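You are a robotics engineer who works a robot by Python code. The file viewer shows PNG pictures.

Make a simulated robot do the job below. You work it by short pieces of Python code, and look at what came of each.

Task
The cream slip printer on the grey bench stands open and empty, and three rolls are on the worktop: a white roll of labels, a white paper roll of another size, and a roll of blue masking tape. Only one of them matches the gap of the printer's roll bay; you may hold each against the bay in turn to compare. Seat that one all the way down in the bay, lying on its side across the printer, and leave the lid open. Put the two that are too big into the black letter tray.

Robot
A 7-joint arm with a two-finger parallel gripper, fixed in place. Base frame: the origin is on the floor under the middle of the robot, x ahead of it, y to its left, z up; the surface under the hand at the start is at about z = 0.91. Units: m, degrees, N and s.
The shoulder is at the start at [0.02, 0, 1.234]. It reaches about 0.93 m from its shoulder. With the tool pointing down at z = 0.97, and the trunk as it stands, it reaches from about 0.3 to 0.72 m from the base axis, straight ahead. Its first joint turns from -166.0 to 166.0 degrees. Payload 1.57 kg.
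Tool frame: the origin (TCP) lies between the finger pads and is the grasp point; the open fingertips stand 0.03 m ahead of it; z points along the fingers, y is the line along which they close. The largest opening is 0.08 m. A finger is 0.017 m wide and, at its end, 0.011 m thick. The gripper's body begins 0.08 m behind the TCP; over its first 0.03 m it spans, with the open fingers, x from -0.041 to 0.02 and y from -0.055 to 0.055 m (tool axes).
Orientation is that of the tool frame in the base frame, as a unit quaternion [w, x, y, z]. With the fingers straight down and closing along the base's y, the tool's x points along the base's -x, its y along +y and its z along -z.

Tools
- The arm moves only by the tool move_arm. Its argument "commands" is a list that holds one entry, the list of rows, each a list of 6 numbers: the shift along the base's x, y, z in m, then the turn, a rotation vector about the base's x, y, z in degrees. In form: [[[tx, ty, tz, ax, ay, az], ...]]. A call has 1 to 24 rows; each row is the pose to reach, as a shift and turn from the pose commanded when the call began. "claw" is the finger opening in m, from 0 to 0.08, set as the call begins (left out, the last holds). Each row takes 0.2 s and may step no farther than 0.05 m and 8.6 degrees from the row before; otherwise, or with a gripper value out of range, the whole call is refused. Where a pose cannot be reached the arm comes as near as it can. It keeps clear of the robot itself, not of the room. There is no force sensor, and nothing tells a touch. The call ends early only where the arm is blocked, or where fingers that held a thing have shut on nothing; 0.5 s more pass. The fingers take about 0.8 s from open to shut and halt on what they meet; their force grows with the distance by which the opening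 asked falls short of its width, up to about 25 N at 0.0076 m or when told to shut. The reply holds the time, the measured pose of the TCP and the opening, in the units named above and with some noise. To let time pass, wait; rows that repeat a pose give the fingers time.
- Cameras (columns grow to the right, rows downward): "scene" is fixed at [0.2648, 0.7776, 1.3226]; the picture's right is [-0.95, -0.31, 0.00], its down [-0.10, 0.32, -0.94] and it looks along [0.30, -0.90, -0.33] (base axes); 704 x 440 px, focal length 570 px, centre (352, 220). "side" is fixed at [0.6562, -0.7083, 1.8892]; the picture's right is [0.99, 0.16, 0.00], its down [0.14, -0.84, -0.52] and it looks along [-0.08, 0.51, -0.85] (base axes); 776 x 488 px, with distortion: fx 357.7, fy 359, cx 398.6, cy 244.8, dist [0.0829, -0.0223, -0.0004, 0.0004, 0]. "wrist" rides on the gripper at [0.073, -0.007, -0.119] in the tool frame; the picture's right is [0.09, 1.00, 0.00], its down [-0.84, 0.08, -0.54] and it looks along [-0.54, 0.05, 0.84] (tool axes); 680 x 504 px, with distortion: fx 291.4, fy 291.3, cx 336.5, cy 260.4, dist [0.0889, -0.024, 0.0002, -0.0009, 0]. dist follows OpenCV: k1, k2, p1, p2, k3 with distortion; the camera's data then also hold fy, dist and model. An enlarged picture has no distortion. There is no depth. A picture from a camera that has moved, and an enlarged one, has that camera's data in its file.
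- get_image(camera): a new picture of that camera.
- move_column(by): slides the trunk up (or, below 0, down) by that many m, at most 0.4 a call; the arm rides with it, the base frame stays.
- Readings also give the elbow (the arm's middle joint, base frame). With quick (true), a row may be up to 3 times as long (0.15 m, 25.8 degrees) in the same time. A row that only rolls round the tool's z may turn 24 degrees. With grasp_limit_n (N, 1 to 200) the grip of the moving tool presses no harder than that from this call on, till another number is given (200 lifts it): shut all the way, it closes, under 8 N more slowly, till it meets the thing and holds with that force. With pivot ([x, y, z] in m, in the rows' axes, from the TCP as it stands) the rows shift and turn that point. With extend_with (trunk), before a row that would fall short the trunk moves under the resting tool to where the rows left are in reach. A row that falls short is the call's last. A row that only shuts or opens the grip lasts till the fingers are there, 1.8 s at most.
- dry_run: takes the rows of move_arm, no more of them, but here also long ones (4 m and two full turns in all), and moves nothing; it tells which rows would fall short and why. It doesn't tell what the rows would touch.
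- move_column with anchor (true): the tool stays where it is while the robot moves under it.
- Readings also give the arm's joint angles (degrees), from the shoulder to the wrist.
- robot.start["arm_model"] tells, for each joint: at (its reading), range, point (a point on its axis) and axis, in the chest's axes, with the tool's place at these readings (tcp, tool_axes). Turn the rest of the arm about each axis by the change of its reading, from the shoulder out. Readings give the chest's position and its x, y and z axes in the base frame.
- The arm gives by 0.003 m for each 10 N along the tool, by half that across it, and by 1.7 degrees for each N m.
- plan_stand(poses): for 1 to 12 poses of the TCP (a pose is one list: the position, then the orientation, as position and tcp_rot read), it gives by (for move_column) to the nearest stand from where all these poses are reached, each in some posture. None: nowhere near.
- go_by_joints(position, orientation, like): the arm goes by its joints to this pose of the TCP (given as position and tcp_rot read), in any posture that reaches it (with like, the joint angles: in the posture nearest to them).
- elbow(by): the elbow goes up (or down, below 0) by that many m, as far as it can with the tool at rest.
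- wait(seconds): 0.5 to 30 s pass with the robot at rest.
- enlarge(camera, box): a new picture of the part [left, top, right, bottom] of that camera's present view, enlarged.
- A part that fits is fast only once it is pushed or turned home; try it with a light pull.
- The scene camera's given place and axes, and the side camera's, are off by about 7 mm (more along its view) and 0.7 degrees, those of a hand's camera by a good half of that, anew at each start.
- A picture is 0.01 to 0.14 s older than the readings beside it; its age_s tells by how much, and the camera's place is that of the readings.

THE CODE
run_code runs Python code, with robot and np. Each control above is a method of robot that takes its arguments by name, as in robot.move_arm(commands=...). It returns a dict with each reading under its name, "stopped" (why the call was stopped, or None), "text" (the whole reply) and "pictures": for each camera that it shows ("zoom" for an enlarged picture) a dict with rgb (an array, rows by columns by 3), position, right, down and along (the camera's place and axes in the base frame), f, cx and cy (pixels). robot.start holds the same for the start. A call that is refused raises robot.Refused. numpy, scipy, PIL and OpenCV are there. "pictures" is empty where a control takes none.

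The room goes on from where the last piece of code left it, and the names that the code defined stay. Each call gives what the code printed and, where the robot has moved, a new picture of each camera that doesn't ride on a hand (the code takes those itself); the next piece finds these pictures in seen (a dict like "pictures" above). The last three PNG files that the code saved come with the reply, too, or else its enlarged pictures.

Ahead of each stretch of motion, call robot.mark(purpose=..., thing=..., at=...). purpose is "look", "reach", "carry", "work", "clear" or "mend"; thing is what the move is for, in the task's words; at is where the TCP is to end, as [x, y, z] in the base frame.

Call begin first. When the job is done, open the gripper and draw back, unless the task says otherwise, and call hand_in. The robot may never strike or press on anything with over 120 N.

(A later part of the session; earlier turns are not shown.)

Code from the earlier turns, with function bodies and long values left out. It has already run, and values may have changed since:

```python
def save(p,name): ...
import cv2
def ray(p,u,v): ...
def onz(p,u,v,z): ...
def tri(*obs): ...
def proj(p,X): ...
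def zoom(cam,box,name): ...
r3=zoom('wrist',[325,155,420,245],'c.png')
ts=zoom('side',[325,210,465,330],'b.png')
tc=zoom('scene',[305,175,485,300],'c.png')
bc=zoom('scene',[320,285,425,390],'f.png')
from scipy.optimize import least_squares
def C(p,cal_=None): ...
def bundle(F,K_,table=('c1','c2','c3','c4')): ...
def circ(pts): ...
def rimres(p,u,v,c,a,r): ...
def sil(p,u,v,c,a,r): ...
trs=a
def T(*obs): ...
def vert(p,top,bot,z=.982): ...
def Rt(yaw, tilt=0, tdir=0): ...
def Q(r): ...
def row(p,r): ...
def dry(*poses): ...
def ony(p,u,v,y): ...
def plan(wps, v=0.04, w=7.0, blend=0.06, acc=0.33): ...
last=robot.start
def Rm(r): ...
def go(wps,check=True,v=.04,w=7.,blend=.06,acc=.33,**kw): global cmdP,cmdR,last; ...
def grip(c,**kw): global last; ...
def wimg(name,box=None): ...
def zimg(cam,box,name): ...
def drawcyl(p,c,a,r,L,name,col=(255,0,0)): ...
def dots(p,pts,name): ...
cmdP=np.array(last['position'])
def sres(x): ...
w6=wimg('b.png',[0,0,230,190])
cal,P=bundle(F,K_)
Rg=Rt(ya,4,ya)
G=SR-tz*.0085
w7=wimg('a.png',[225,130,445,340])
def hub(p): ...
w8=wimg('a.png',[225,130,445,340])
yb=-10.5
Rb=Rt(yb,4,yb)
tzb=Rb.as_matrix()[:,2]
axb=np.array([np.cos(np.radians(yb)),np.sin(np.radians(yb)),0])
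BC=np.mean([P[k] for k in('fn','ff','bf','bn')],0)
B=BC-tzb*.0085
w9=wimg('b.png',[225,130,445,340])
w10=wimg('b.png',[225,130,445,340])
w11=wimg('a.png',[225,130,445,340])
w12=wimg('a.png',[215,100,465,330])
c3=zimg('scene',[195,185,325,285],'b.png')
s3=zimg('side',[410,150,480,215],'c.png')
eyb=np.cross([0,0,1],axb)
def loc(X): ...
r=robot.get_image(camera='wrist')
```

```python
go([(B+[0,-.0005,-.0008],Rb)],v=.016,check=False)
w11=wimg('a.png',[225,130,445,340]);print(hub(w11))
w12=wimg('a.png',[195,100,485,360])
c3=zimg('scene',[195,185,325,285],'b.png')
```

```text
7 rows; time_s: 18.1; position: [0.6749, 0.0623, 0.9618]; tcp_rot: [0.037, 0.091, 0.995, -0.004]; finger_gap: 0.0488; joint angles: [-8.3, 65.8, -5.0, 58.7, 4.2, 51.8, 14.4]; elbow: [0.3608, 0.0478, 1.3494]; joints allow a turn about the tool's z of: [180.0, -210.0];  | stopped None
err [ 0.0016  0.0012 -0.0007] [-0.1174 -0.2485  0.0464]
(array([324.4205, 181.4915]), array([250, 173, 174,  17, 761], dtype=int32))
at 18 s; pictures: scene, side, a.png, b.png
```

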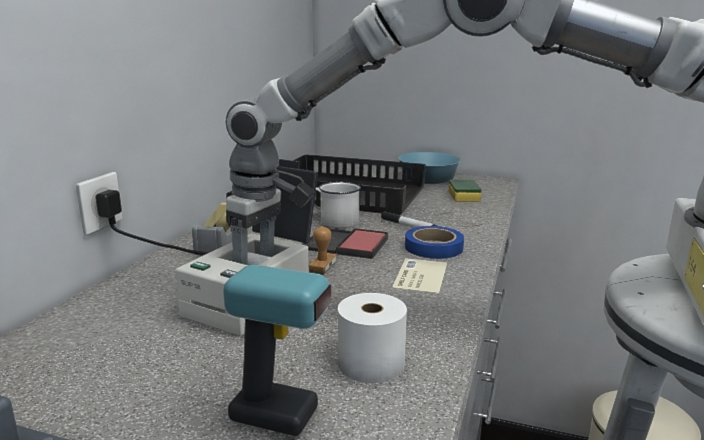

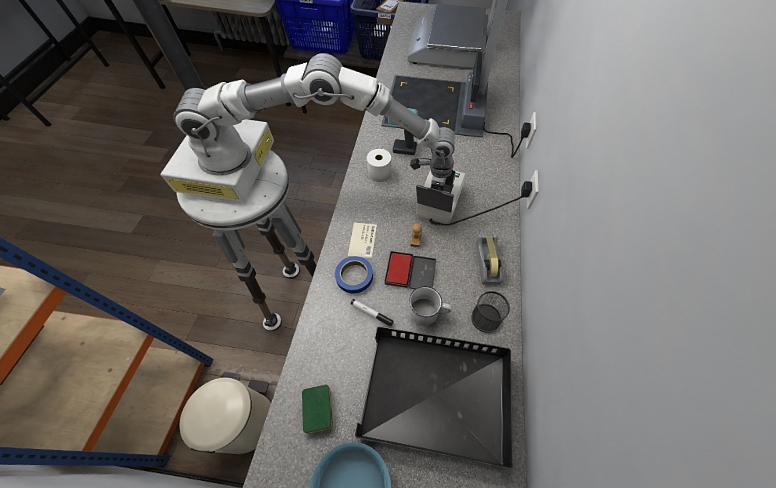

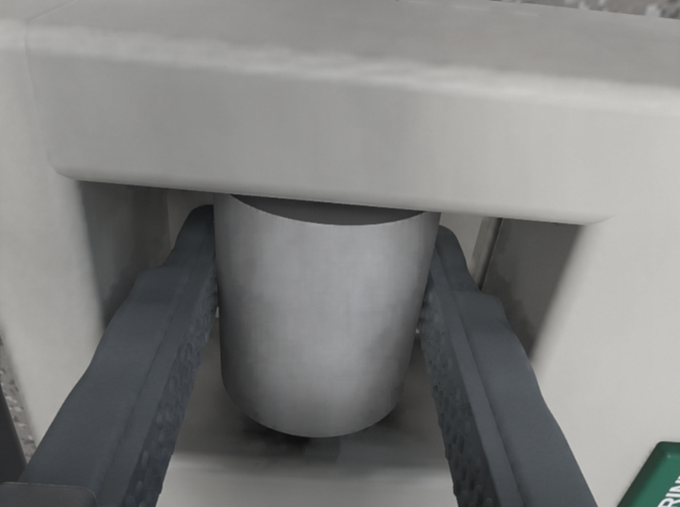

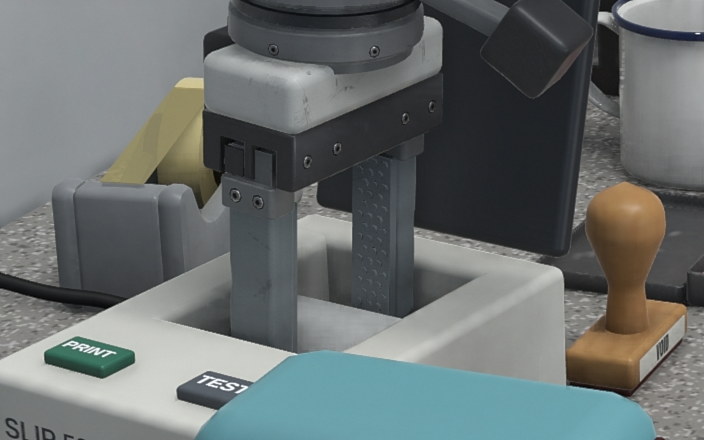

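```python
U=B+[-.002,-.0005,.075]
robot.mark(purpose='clear',thing='small white roll seated in the bay',at=U.tolist())
grip(.0545)
assert last['finger_gap']>.052
go([(U,Rb)],v=.022,check=False)
w13=wimg('a.png',[215,100,465,330]);drawcyl(w13,BC,axb,.025,.057,'a.png');dots(w13,[P[k] for k in('fn','ff','bf','bn','test','print')],'a.png')
b1=zimg('side',[358,140,400,185],'b.png')
```

```text
time_s: 18.9; position: [0.6741, 0.0617, 0.9625]; tcp_rot: [0.035, 0.092, 0.995, -0.004]; finger_gap: 0.0552; joint angles: [-8.2, 65.6, -5.0, 59.0, 4.3, 51.6, 14.3]; elbow: [0.3585, 0.0456, 1.3521];  None
6 rows; time_s: 20.6; position: [0.6712, 0.0613, 1.0374]; tcp_rot: [0.035, 0.092, 0.995, -0.005]; finger_gap: 0.0552; joint angles: [-8.4, 58.2, -5.2, 60.4, 3.9, 57.6, 14.3]; elbow: [0.3375, 0.0437, 1.3938]; joints allow a turn about the tool's z of: [180.0, -210.0];  | stopped None
err [-0.0001  0.0002 -0.0009] [-0.2065 -0.0102 -0.0724]
at 21 s; pictures: scene, side, a.png, b.png
```

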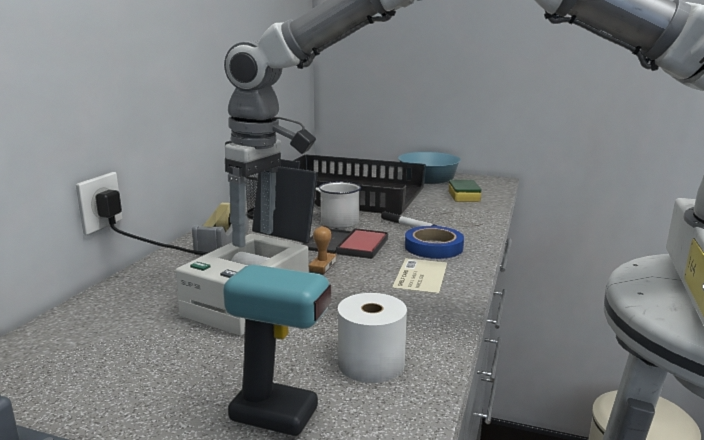

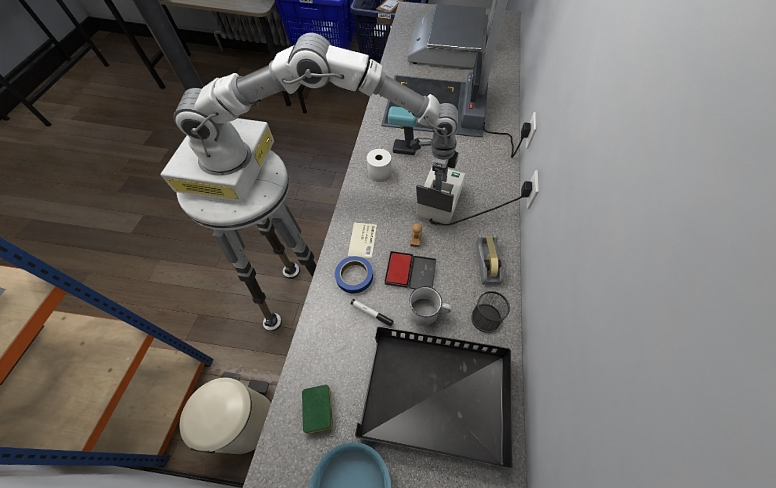

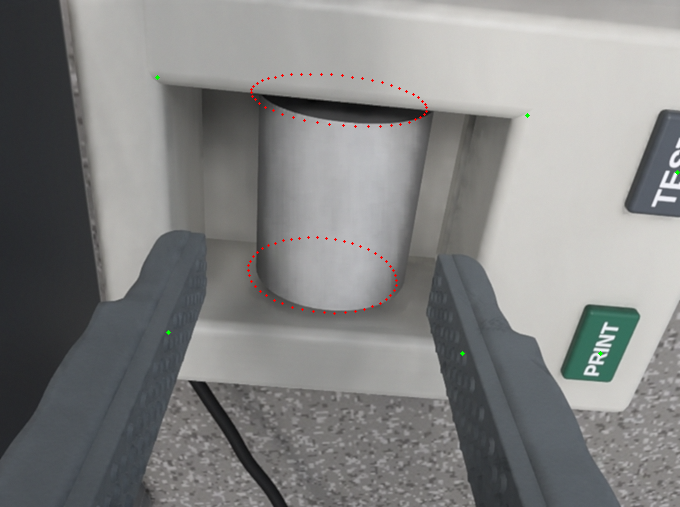

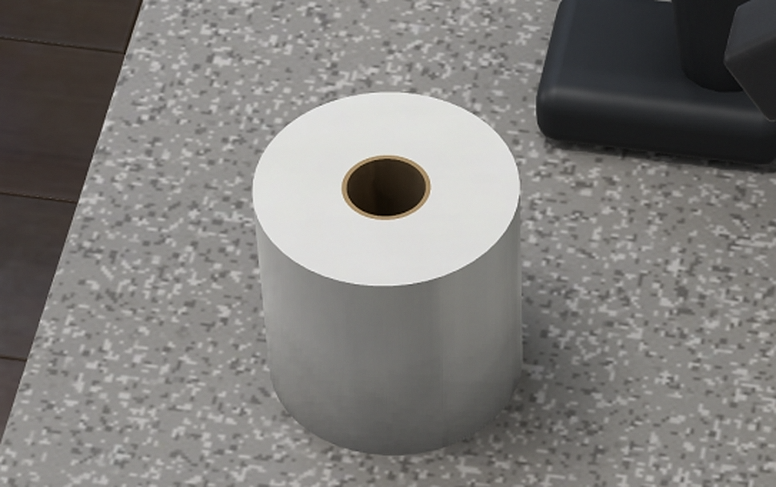

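```python
BR,_e=T((b1,386.5,187.5),(bc,351,97),(r3,337.5,300));print(BR,_e)
print(circ([onz(C(b1),u,v,BR[2]) for u,v in[(253,188),(520,186),(387,92),(386,285)]]),circ([onz(C(b1),u,v,BR[2]) for u,v in[(347,188),(426,187),(387,159),(386,216)]]))
Rr=Rt(-35);ey=Rr.as_matrix()[:,1]
GR=BR-ey*.0257+[0,0,.03-.034]
robot.mark(purpose='reach',thing='big white roll',at=GR.tolist())
go([([GR[0]+.01,GR[1]-.004,1.05],Rr),([GR[0],GR[1],BR[2]+.03+.008],Rr)],blend=.03,claw=.0405)
w14=wimg('a.png',[245,130,465,300])
c4=zimg('scene',[320,255,440,345],'b.png')
s4=zimg('side',[355,130,402,180],'c.png')
```

```text
[0.4502 0.1772 0.9851] [0.0003, 0.0002, 0.0003]
(array([0.4502, 0.1771]), np.float64(0.08381166466215965), np.float64(0.00011290894209001895)) (array([0.4503, 0.1769]), np.float64(0.024773242774799694), np.float64(4.435992819054775e-05))
10 rows; time_s: 23.2; position: [0.4347, 0.1567, 1.0228]; tcp_rot: [0.002, 0.303, 0.953, -0.001]; finger_gap: 0.041; joint angles: [-28.9, 34.2, -10.0, 113.1, 10.0, 33.4, 47.5]; elbow: [0.2246, 0.1043, 1.5125]; joints allow a turn about the tool's z of: [170.0, -280.0 | stopped None
err [-0.0008  0.0006 -0.0003] [-0.1782 -0.1841 -0.2754]
at 23 s; pictures: scene, side, a.png, b.png, c.png
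```

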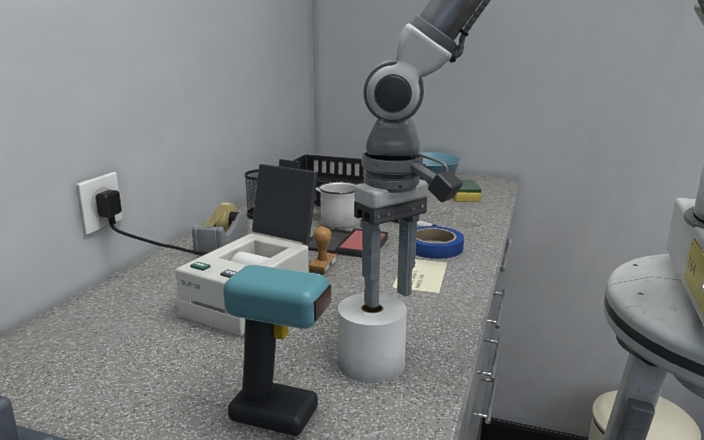

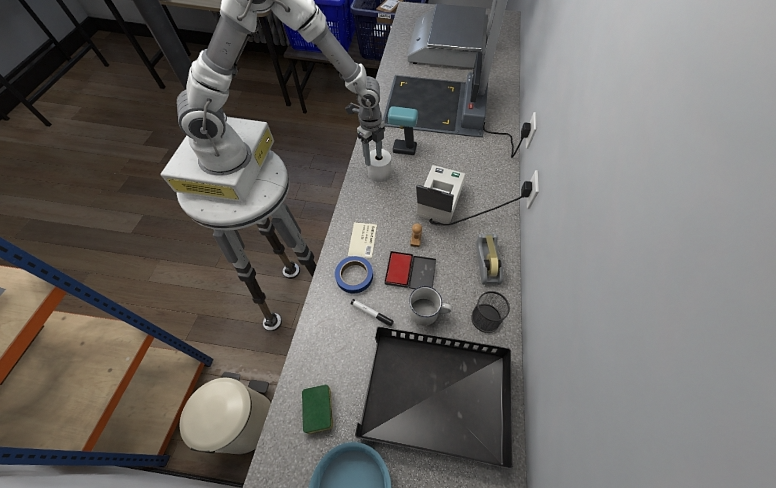

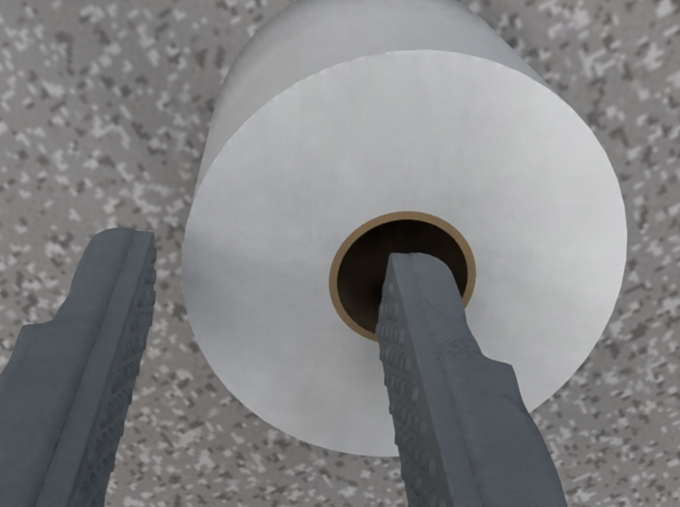

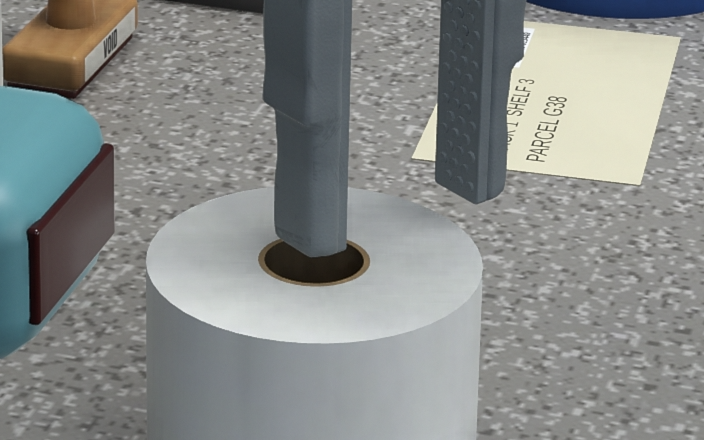

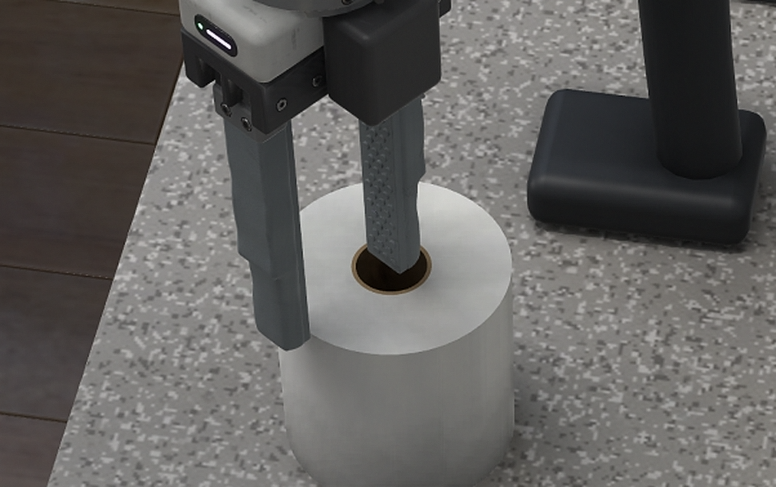

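```python
cc,dd,e=circ([onz(C(w14),u,v,BR[2]) for u,v in[(337,285),(408,220),(468,275),(360,237),(450,233),(352,320)]]);print(cc,dd,e)
co,do,e=circ([onz(C(w14),u,v,BR[2]) for u,v in[(182,265),(627,235),(425,50),(370,456)]]);print(co,do,e)
Rl=Rm(last);pl=np.array(last['position'])
print('core in tool',Rl.inv().apply(np.r_[cc,BR[2]]-pl))
for uv in[(390,253),(440,256),(153,233),(108,229),(377,325)]:print(uv,Rl.inv().apply(onz(C(w14),*uv,pl[2]-.03)-pl))
fin=np.array([pl+Rl.apply([sx*.0085,y,.03]) for sx in(-1,1) for y in(.0205,.0315)])
print(proj(C(c4),fin),proj(C(s4),fin),proj(C(w14),fin))
print(proj(C(c4),BR),proj(C(s4),BR))
```

```text
[0.4491 0.1754] 0.025166597773661842 0.00020888143989675027
[0.449  0.1754] 0.08448103795125649 1.7011167967796725e-05
core in tool [-0.0008  0.0237  0.0377]
(390, 253) [0.0081 0.019  0.03  ]
(440, 256) [0.0083 0.028  0.0299]
(153, 233) [ 0.008  -0.0233  0.03  ]
(108, 229) [ 0.0081 -0.0312  0.03  ]
(377, 325) [-0.0066  0.0189  0.03  ]
[[312.4102 215.8682]
 [277.8419 227.4955]
 [354.2961 241.6635]
 [319.4486 253.7393]] [[395.6502 268.1563]
 [418.4805 251.8296]
 [361.7381 243.2529]
 [384.5672 227.0912]] [[384.174  334.4069]
 [441.5452 339.037 ]
 [398.6189 251.4612]
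 [459.2353 256.6522]]
[[314.5853 260.6446]] [[391.7698 265.1845]]
at 23 s; pictures: none, as the robot has not moved
```

```python
go([([GR[0],GR[1],BR[2]+.03-.008],Rr)],v=.012,check=False)
if abs(last['position'][2]-cmdP[2])<.002:
    go([(GR+[0,0,.0005],Rr)],v=.014,check=False)
    assert abs(last['position'][2]-cmdP[2])<.002
    grip(0.)
w15=wimg('a.png',[245,110,505,350])
c4=zimg('scene',[310,255,440,395],'b.png')
```

```text
4 rows; time_s: 24.4; position: [0.435, 0.1576, 1.0065]; tcp_rot: [0.001, 0.3, 0.954, -0.001]; finger_gap: 0.041; joint angles: [-28.4, 36.3, -9.3, 112.8, 10.4, 31.5, 46.8]; elbow: [0.2346, 0.1114, 1.504]; joints allow a turn about the tool's z of: [170.0, -280.0]; tr | stopped None
err [-0.0005  0.0015 -0.0006] [-0.1437 -0.0748  0.0869]
5 rows; time_s: 25.7; position: [0.4356, 0.1576, 0.9814]; tcp_rot: [0.001, 0.3, 0.954, -0.001]; finger_gap: 0.041; joint angles: [-27.7, 39.6, -8.5, 112.7, 11.1, 28.4, 46.2]; elbow: [0.2499, 0.1114, 1.4867]; joints allow a turn about the tool's z of: [170.0, -280.0];  | stopped None
err [ 0.0001  0.0015 -0.0002] [-0.1437 -0.0748  0.0869]
time_s: 26.3; position: [0.4354, 0.1575, 0.9811]; tcp_rot: [0.001, 0.3, 0.954, 0.0]; finger_gap: 0.0324; joint angles: [-27.6, 39.7, -8.4, 112.7, 11.2, 28.4, 46.1]; elbow: [0.2499, 0.1114, 1.4867]; jo None
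at 26 s; pictures: scene, side, a.png, b.png
```

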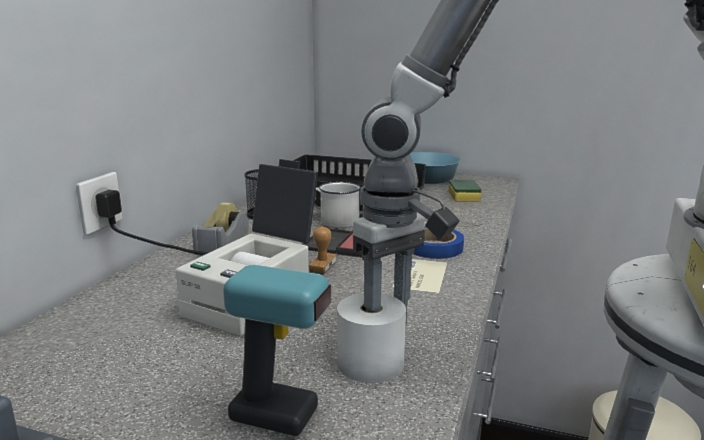

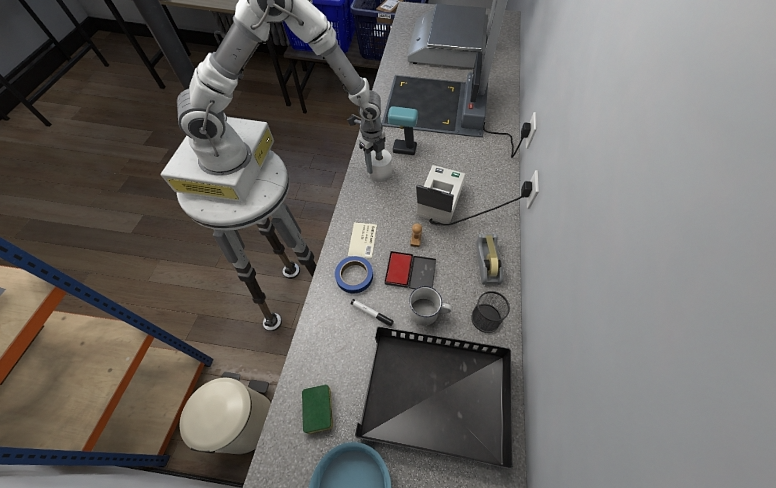

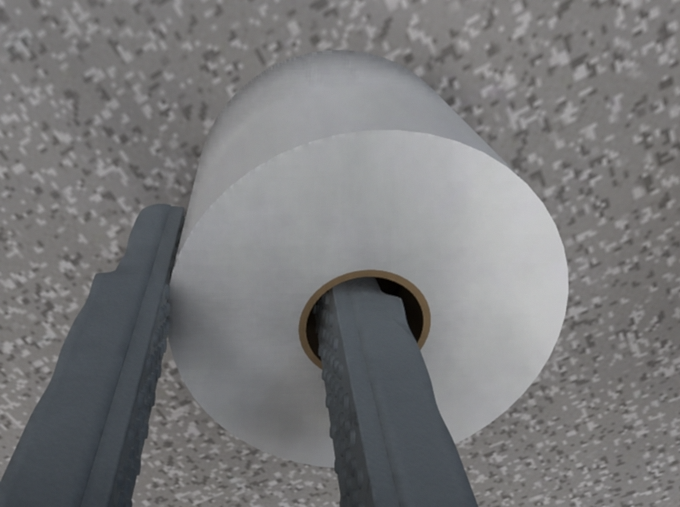

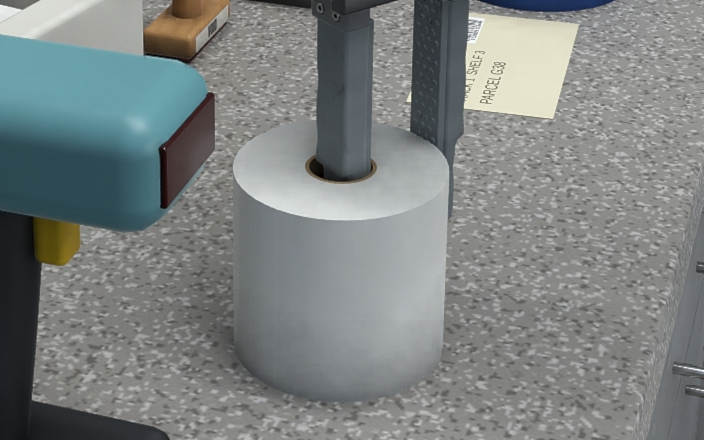

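```python
ph=-15;uu=np.array([np.cos(np.radians(ph)),np.sin(np.radians(ph)),0]);Rp=Rt(ph-90,11,ph)
Cc=np.array([.623,-.473,.9095]);PL=Cc-.042*uu-Rp.apply([0,-.0165,.0745]);print(PL)
robot.mark(purpose='carry',thing='big white roll into the black letter tray',at=PL.tolist())
go([(GR+[0,0,.028],Rr)],v=.025,check=False)
w16=wimg('a.png',[245,110,505,350])
def core(p):
    a=np.asarray(p['rgb']).astype(float);m=(a[...,0]-a[...,2]>35);m[:230]=0;m[400:]=0;ys,xs=np.nonzero(m);return xs.mean(),ys.mean(),ys.min(),len(xs)
print(core(w15),core(w16))
wp=[([.445,.13,1.055],Rt(-38)),([.49,-.30,1.08],Rt(-92,4,ph)),(PL+[-.006,.002,.10],Rp),(PL+[-.002,0,.03],Rp)]
rows=plan(wp,v=.042,blend=.07);print(len(rows));print(rows[:,:3]+cmdP)
print(robot.dry_run(commands=[rows[:23].tolist()+[row(PL,Rp)]])['text'])
```

```text
[ 0.5843 -0.4626  0.9858]
3 rows; time_s: 27.3; position: [0.435, 0.1588, 1.008]; tcp_rot: [0.001, 0.3, 0.954, -0.001]; finger_gap: 0.032; joint angles: [-28.7, 36.0, -9.5, 112.9, 10.3, 31.9, 47.1]; elbow: [0.2309, 0.1088, 1.5062]; joints allow a turn about the tool's z of: [170.0, -280.0]; tr | stopped None
err [-0.0005  0.0027 -0.0011] [-0.1437 -0.0748  0.0869]
(np.float64(408.4208633093525), np.float64(294.7482014388489), np.int64(272), 278) (np.float64(397.0104347826087), np.float64(293.9634782608696), np.int64(272), 575)
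20
[[ 0.4379  0.1496  1.0206]
 [ 0.4426  0.1341  1.0416]
 [ 0.4482  0.0968  1.055 ]
 [ 0.4527  0.0566  1.0593]
 [ 0.4569  0.0162  1.0616]
 [ 0.4611 -0.0242  1.064 ]
 [ 0.4654 -0.0646  1.0663]
 [ 0.4696 -0.105   1.0687]
 [ 0.4738 -0.1454  1.071 ]
 [ 0.478  -0.1858  1.0734]
 [ 0.4823 -0.2262  1.0757]
 [ 0.4884 -0.2663  1.0779]
 [ 0.4991 -0.3055  1.0799]
 [ 0.5144 -0.3431  1.0815]
 [ 0.5335 -0.379   1.0828]
 [ 0.5531 -0.4147  1.0835]
 [ 0.5723 -0.4489  1.0745]
 [ 0.5805 -0.4617  1.0479]
 [ 0.5817 -0.4623  1.0265]
 [ 0.5823 -0.4626  1.0158]]
every row is in reach
at 27 s; pictures: scene, side, a.png
```

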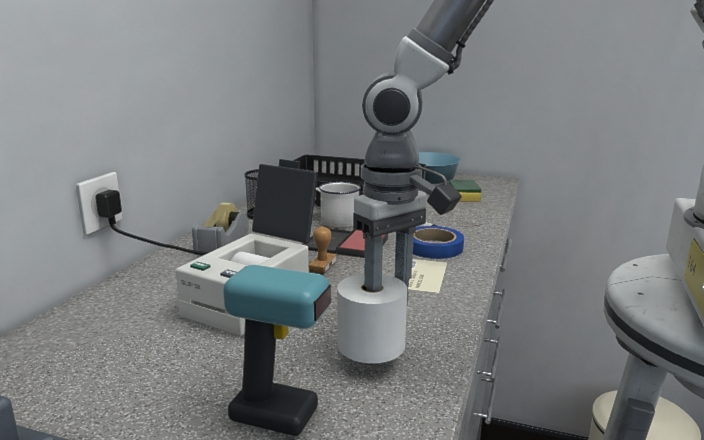

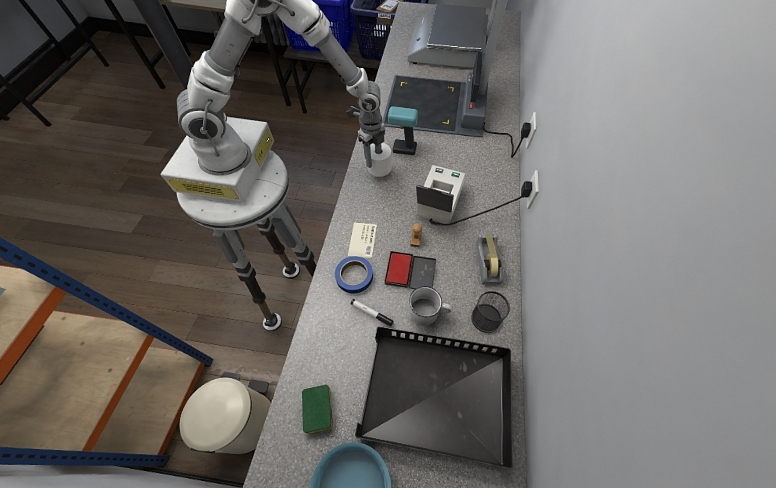

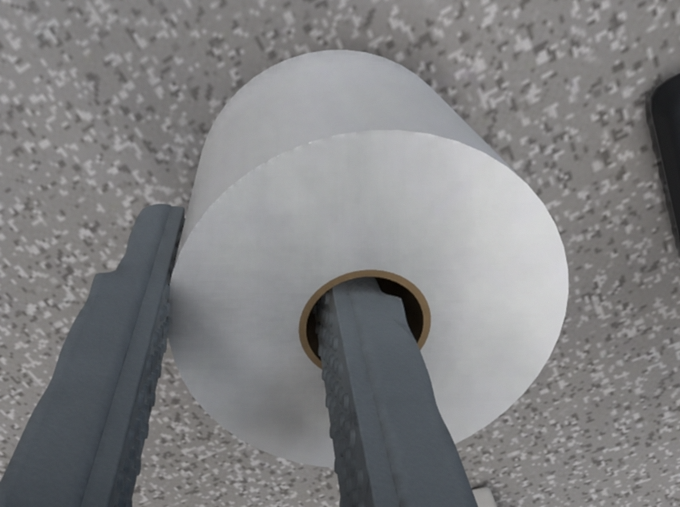

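```python
wp=[([.445,.13,1.055],Rt(-38)),([.49,-.30,1.08],Rt(-92,4,ph)),(PL+[-.006,-.001,.11],Rp),(PL+[-.001,0,.022],Rp)]
go(wp,v=.04,blend=.07)
w17=wimg('a.png')
c5=zimg('scene',[320,140,450,235],'b.png')
s5=zimg('side',[345,310,455,410],'c.png')
pl=np.array(last['position']);Rl=Rm(last);cen=pl+Rl.apply([0,.0255,.035])
drawcyl(s5,cen,Rl.as_matrix()[:,2],.042,.079,'c.png')
```

```text
21 rows; time_s: 31.9; position: [0.5832, -0.4625, 1.0058]; tcp_rot: [0.077, 0.789, 0.607, 0.059]; finger_gap: 0.032; joint angles: [34.3, 75.1, -23.2, 34.5, 30.0, 63.8, 54.8]; elbow: [0.3083, -0.2117, 1.297]; joints allow a turn about the tool's z of: [120.0, -240.0]; | stopped None
err [-0.0001  0.0001 -0.002 ] [-0.0546 -0.1214  0.1421]
at 32 s; pictures: scene, side, a.png, b.png, c.png
```

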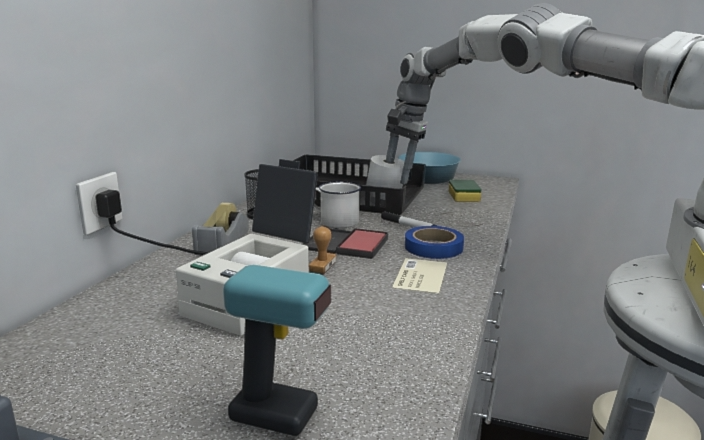

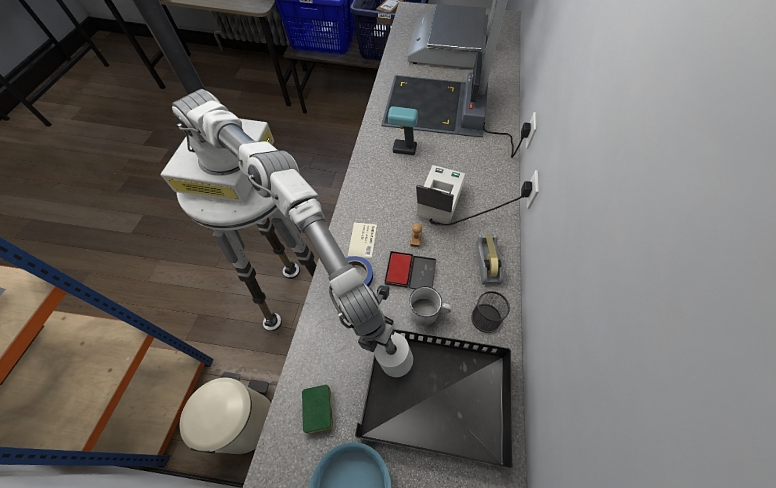

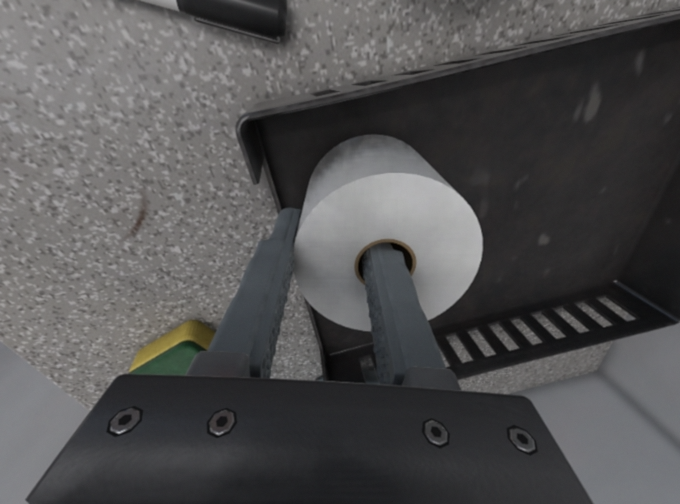

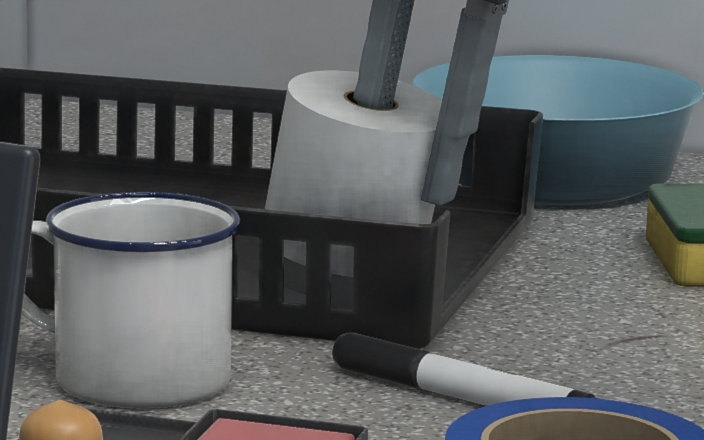

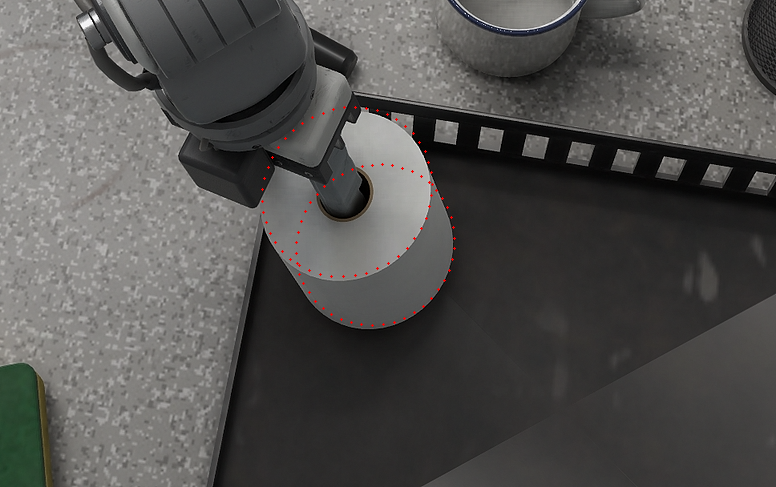

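```python
print(T((w17,592,103),(s5,702,278)),T((w17,544,239),(trs,461,304)),T((w17,640,62),(s5,755,250)))
print('return wall end',onz(C(w17),254,182,.97),'corner',onz(C(w17),240,118,.97))
print('front lip',onz(C(s5),255,260,.915),onz(C(s5),215,470,.915),onz(C(w17),272,195,.915),onz(C(w17),318,345,.915))
```

```text
(array([ 0.7962, -0.4542,  0.9103]), [0.0022, 0.0022]) (array([ 0.7932, -0.5686,  0.9093]), [0.0008, 0.0008]) (array([ 0.823 , -0.435 ,  0.9107]), [0.0022, 0.0022])
return wall end [ 0.5558 -0.4317  0.97  ] corner [ 0.5593 -0.4038  0.97  ]
front lip [ 0.5593 -0.4863  0.915 ] [ 0.5597 -0.5904  0.915 ] [ 0.5573 -0.4602  0.915 ] [ 0.5566 -0.6264  0.915 ]
at 32 s; pictures: none, as the robot has not moved
```

```python
go([(PL+[0,0,.001],Rp)],v=.014,check=False)
tzp=Rp.as_matrix()[:,2];U=PL-tzp*.05
robot.mark(purpose='clear',thing='big white roll in the black letter tray',at=U.tolist())
grip(.0635)
w18=wimg('a.png',[225,110,505,350])
c5=zimg('scene',[320,140,450,235],'b.png')
s5=zimg('side',[345,310,455,410],'c.png')
```

```text
4 rows; time_s: 33.1; position: [0.5836, -0.4599, 0.9866]; tcp_rot: [0.078, 0.789, 0.607, 0.058]; finger_gap: 0.032; joint angles: [34.3, 77.0, -22.9, 33.9, 30.0, 62.5, 54.8]; elbow: [0.3094, -0.2115, 1.2826]; joints allow a turn about the tool's z of: [120.0, -240.0] | stopped None
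err [-0.0007  0.0027 -0.0002] [-0.2145 -0.1003  0.1267]
time_s: 33.8; position: [0.5834, -0.4599, 0.9864]; tcp_rot: [0.077, 0.789, 0.607, 0.058]; finger_gap: 0.0633; joint angles: [34.3, 77.0, -22.9, 33.7, 30.0, 62.6, 54.9]; elbow: [0.3094, -0.2115, 1.2826 None
at 34 s; pictures: scene, side, a.png, b.png, c.png
```

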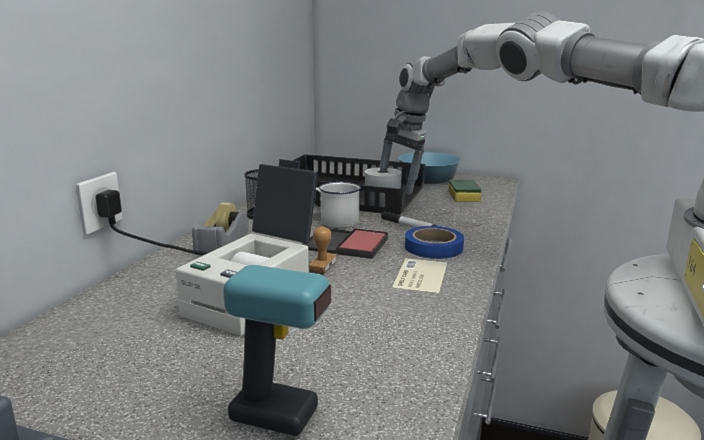

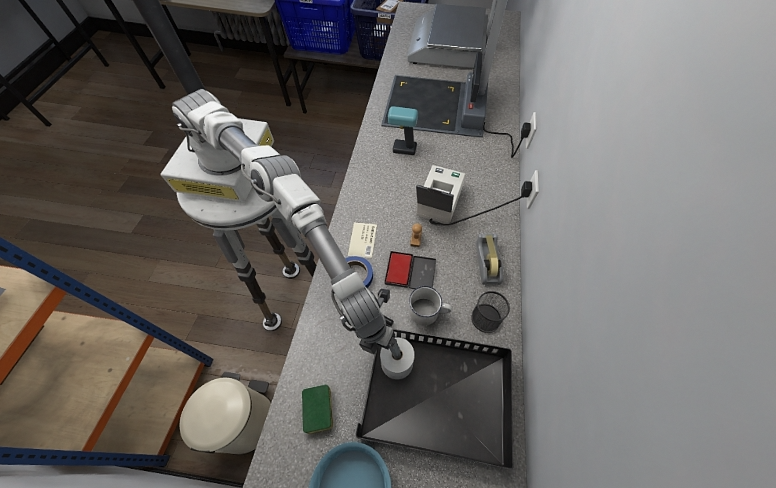

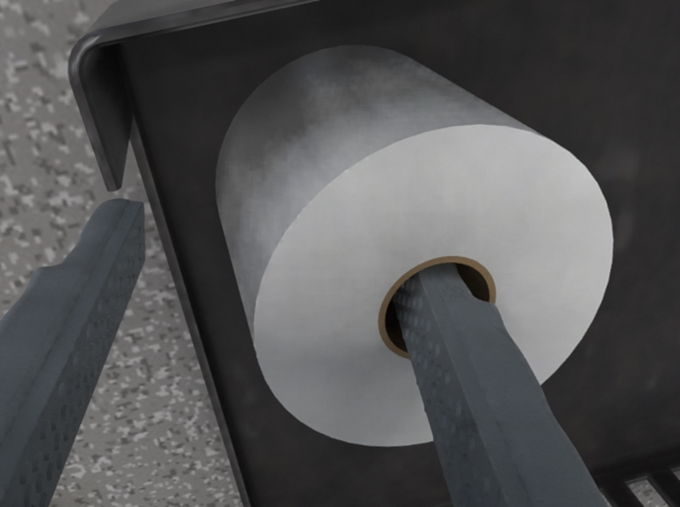

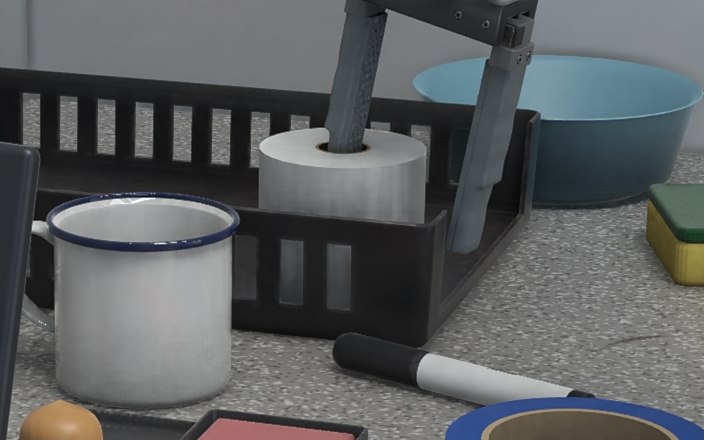

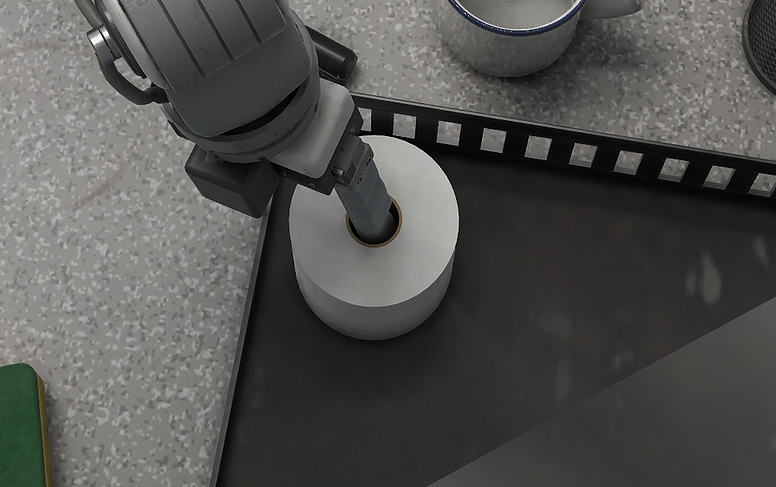

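```python
go([(U+[0,0,.001],Rp)],v=.02,check=False)
s6=zimg('side',[340,320,470,460],'a.png')
z=.9305
tA=circ([onz(C(ts),u,v,z) for u,v in[(142,258),(297,255),(222,187),(215,325)]]);tB=circ([onz(C(tc),u,v,z) for u,v in[(387,210),(596,218),(490,179),(492,250)]]);print(tA,tB)
print('big',circ([onz(C(s5),u,v,.989) for u,v in[(289,222),(459,219),(375,306),(390,136)]]))
for uv in[(175,364),(581,438)]:print(onz(C(trs),*uv,.91))
print(onz(C(trs),156,368,.969), onz(C(w17),616,282,.91),onz(C(w17),328,356,.91))
yt=-58;Rtp=Rt(yt,45,yt);dt=np.array([np.cos(np.radians(yt)),np.sin(np.radians(yt)),0]);eyt=Rtp.as_matrix()[:,1]
TC=np.r_[tA[0],0.];off=-eyt*.0452-dt*.0102
GT=TC+off+[0,0,.937];PT=np.array([.641,-.583,0])+off+[0,0,.9405];print(GT,PT)
wp=[(U+[-.05,.05,.025],Rt(-95,14,-30)),(GT+[0,0,.085],Rtp),(GT+[0,0,.04],Rtp)]
rows=plan(wp,blend=.05);print(rows[:,:3]+cmdP)
print(robot.dry_run(commands=[rows.tolist()+[row(GT,Rtp),row(GT+[0,0,.1],Rtp),row(PT+[0,0,.1],Rtp),row(PT,Rtp)]])['text'])
```

```text
5 rows; time_s: 35.2; position: [0.5747, -0.4586, 1.036]; tcp_rot: [0.078, 0.789, 0.607, 0.058]; finger_gap: 0.0635; joint angles: [33.5, 70.1, -23.1, 39.8, 29.3, 63.8, 53.6]; elbow: [0.3023, -0.2033, 1.3265]; joints allow a turn about the tool's z of: [120.0, -240.0] | stopped None
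err [-0.0004  0.0016  0.0001] [-0.2145 -0.1003  0.1267]
(array([ 0.4521, -0.2436]), np.float64(0.11306527474634563), np.float64(5.3599192703757126e-05)) (array([ 0.4522, -0.2452]), np.float64(0.11206274139881413), np.float64(0.0006070015035466378))
big (array([ 0.621 , -0.4735]), np.float64(0.08426267030947789), np.float64(6.038049679738672e-05))
[ 0.5658 -0.6513  0.91  ]
[ 0.8934 -0.6508  0.91  ]
[ 0.5576 -0.6594  0.969 ] [ 0.8989 -0.6558  0.91  ] [ 0.5631 -0.6539  0.91  ]
[ 0.4083 -0.2589  0.937 ] [ 0.5973 -0.5983  0.9405]
[[ 0.5669 -0.452   1.0398]
 [ 0.5506 -0.4356  1.0476]
 [ 0.5277 -0.4111  1.0542]
 [ 0.5095 -0.3895  1.0536]
 [ 0.4939 -0.3698  1.0498]
 [ 0.4792 -0.3506  1.045 ]
 [ 0.4644 -0.3315  1.0402]
 [ 0.4496 -0.3124  1.0354]
 [ 0.4349 -0.2933  1.0305]
 [ 0.4201 -0.2741  1.0227]
 [ 0.4091 -0.2598  1.0062]
 [ 0.4083 -0.2589  0.9868]
 [ 0.4083 -0.2589  0.977 ]]
every row is in reach
at 35 s; pictures: scene, side, a.png
```

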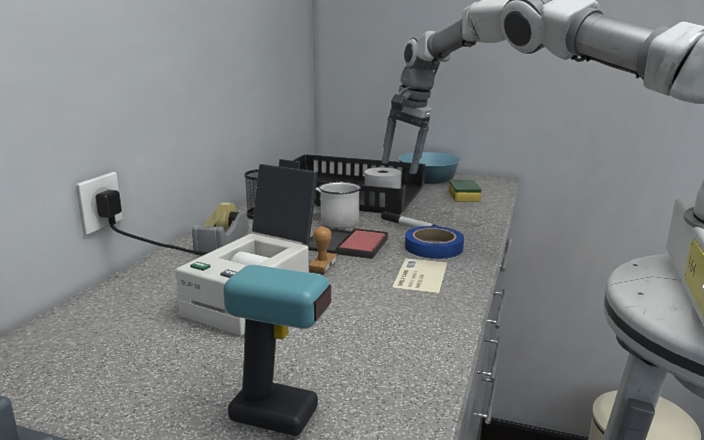

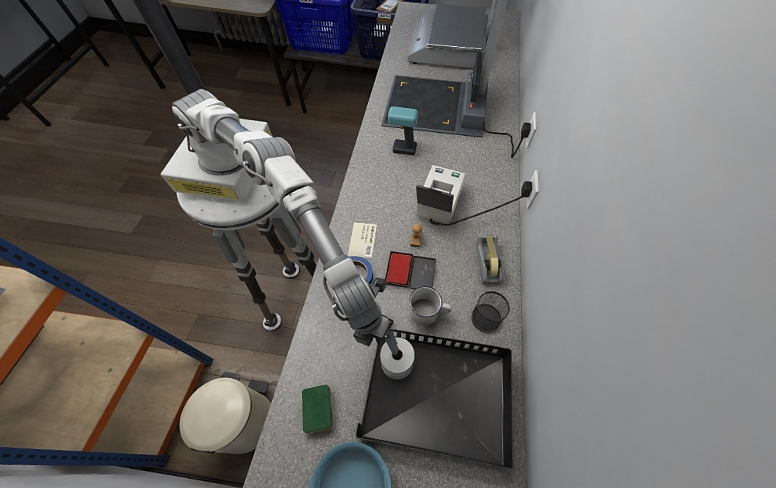

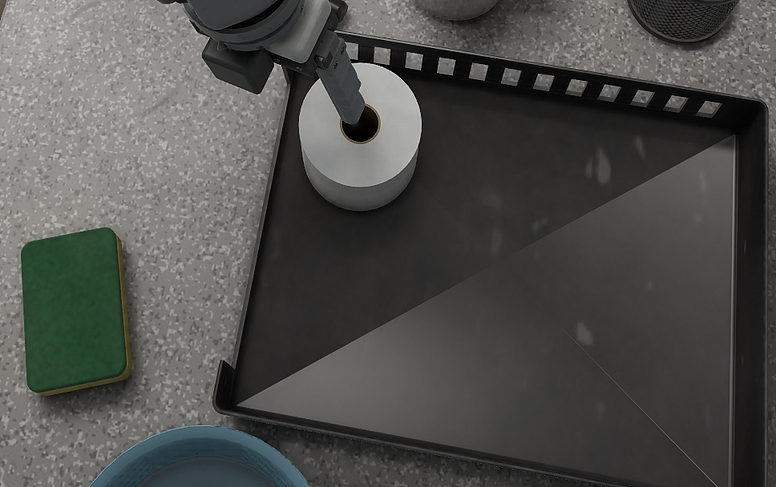

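```python
robot.mark(purpose='reach',thing='roll of blue masking tape',at=GT.tolist())
wp=[(U+[-.05,.05,.025],Rt(-95,14,-30)),(GT+[0,0,.085],Rtp),(GT+[0,0,.035],Rtp)]
go(wp,blend=.05,claw=.045,w=6.5)
w19=wimg('a.png');drawcyl(w19,TC+[0,0,.9185],[0,0,1],.0563,.024,'a.png')
c6=zimg('scene',[385,170,535,275],'b.png')
```

```text
13 rows; time_s: 38.1; position: [0.4075, -0.2576, 0.9712]; tcp_rot: [0.334, 0.448, 0.809, -0.185]; finger_gap: 0.0452; joint angles: [-4.3, 49.0, -28.3, 132.7, 21.6, -31.8, 27.1]; elbow: [0.311, 0.0064, 1.446]; joints allow a turn about the tool's z of: [260.0, -320.0 | stopped None
err [-0.0008  0.0013 -0.0008] [0.1089 0.0726 0.0457]
at 38 s; pictures: scene, side, a.png, b.png
```

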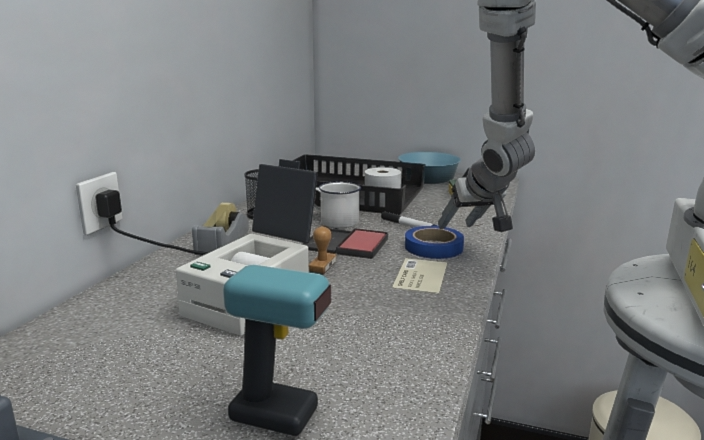

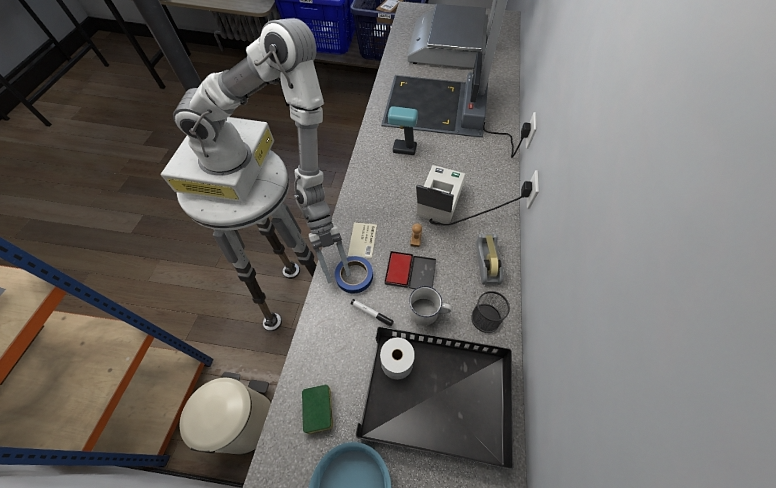

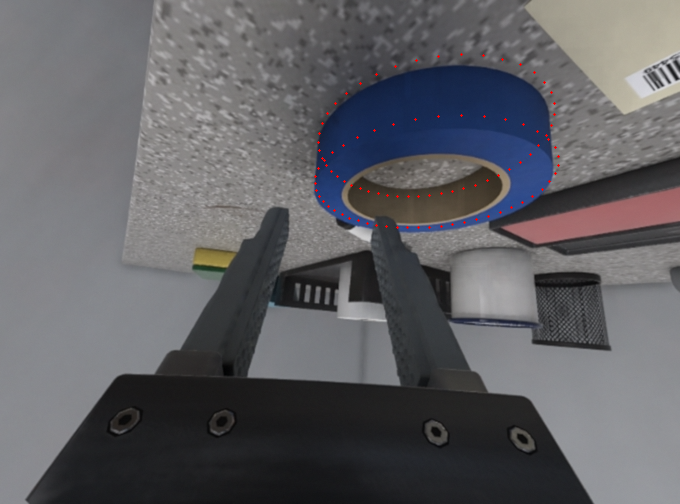

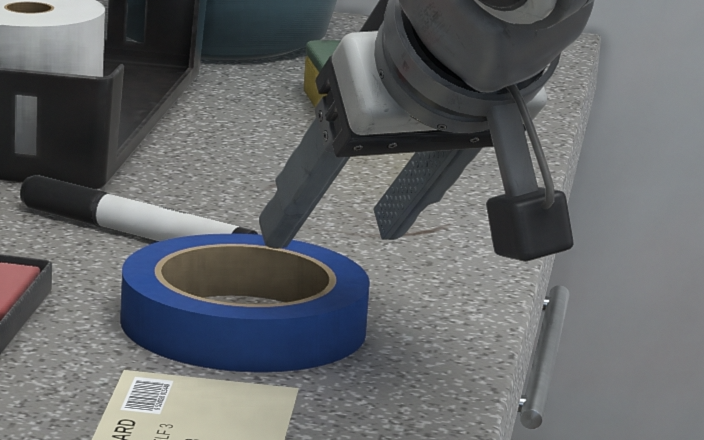

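```python
w20=wimg('a.png',[250,40,570,270])
s7=zimg('side',[305,225,385,300],'b.png')
pl=np.array(last['position']);Rl=Rm(last)
fin=np.array([pl+Rl.apply([sx*.0085,y,.03]) for sx in(-1,1) for y in(.0226,.0336,-.0226,-.0336)])
dots(s7,fin,'b.png');dots(w20,fin,'a.png');save(c6,'c.png');dots(c6,fin,'c.png')
```

```text
at 38 s; pictures: b.png, a.png, c.png
```

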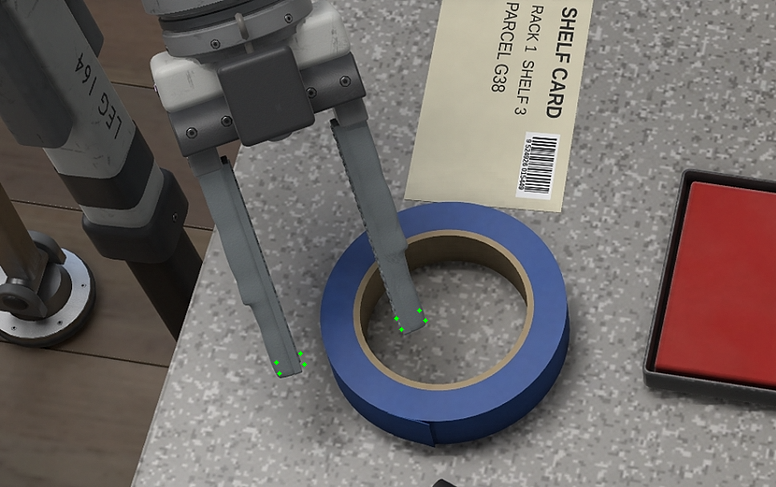

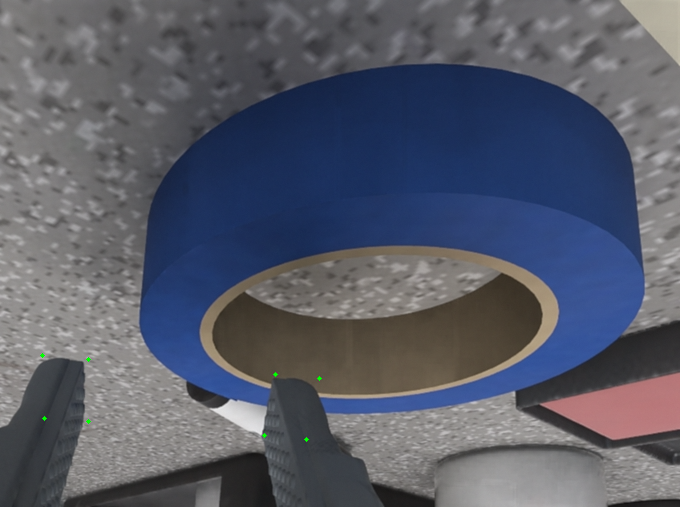

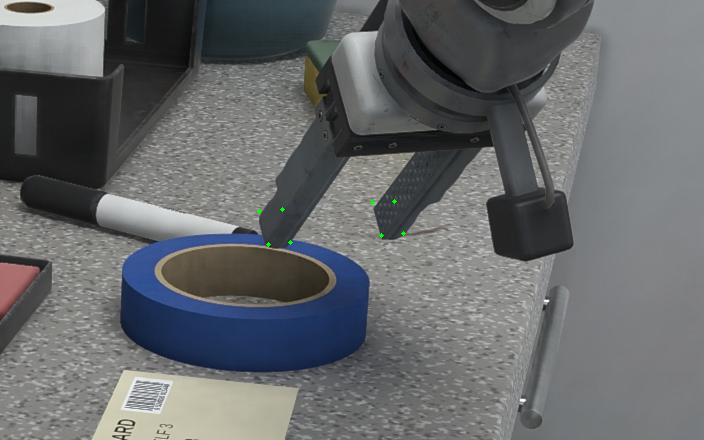

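```python
def tres(x):
    R=[]
    for pts,r,z in(([(140,320),(644,280),(410,193),(370,413)],.0563,x[2]),([(212,335),(543,313),(400,254),(360,395)],.038,x[2]),([(430,64),(300,90),(560,85)],.0563,x[2]-.024),([(360,319)],.038,x[2]-.024)):
        t=np.linspace(0,2*np.pi,3000);Pn=proj(C(w20),np.c_[x[0]+r*np.cos(t),x[1]+r*np.sin(t),z+0*t])
        R+=[np.linalg.norm(Pn-uv,axis=1).min() for uv in pts]
    return R
s=least_squares(tres,[TC[0],TC[1],.9325],diff_step=3e-4);print(s.x,np.round(s.fun,1))
assert s.x[2]<.9345
GT[2]=.939;PT[2]=.9425
go([(GT,Rtp)],v=.016,check=False)
grip(0.)
w21=wimg('a.png')
robot.mark(purpose='carry',thing='roll of blue masking tape into the black letter tray',at=PT.tolist())
go([(GT+[0,0,.028],Rtp)],v=.025,check=False)
w22=wimg('b.png')
c6=zimg('scene',[385,170,535,275],'c.png')
```

```text
[ 0.4531 -0.2455  0.9333] [1.  2.4 2.5 0.6 1.2 0.4 0.5 1.6 2.2 1.8 3.3 1.6]
5 rows; time_s: 39.5; position: [0.4083, -0.2575, 0.9381]; tcp_rot: [0.333, 0.448, 0.809, -0.184]; finger_gap: 0.0452; joint angles: [-2.5, 54.5, -25.8, 130.6, 21.8, -35.0, 29.1]; elbow: [0.3296, -0.0006, 1.417]; joints allow a turn about the tool's z of: [260.0, -320 | stopped None
err [-0.      0.0014 -0.0009] [0.2529 0.1139 0.0628]
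time_s: 40.3; position: [0.4084, -0.2574, 0.938]; tcp_rot: [0.333, 0.448, 0.809, -0.185]; finger_gap: 0.0207; joint angles: [-2.5, 54.5, -25.8, 130.5, 21.8, -34.9, 29.1]; elbow: [0.3296, -0.0006, 1.41 None
3 rows; time_s: 41.3; position: [0.4095, -0.258, 0.9664]; tcp_rot: [0.332, 0.448, 0.809, -0.184]; finger_gap: 0.0204; joint angles: [-3.9, 49.7, -27.8, 132.3, 21.7, -32.1, 27.2]; elbow: [0.3125, 0.0005, 1.4419]; joints allow a turn about the tool's z of: [260.0, -320. | stopped None
err [ 0.0012  0.0009 -0.0006] [0.3043 0.2065 0.0416]
at 41 s; pictures: scene, side, a.png, b.png, c.png
```

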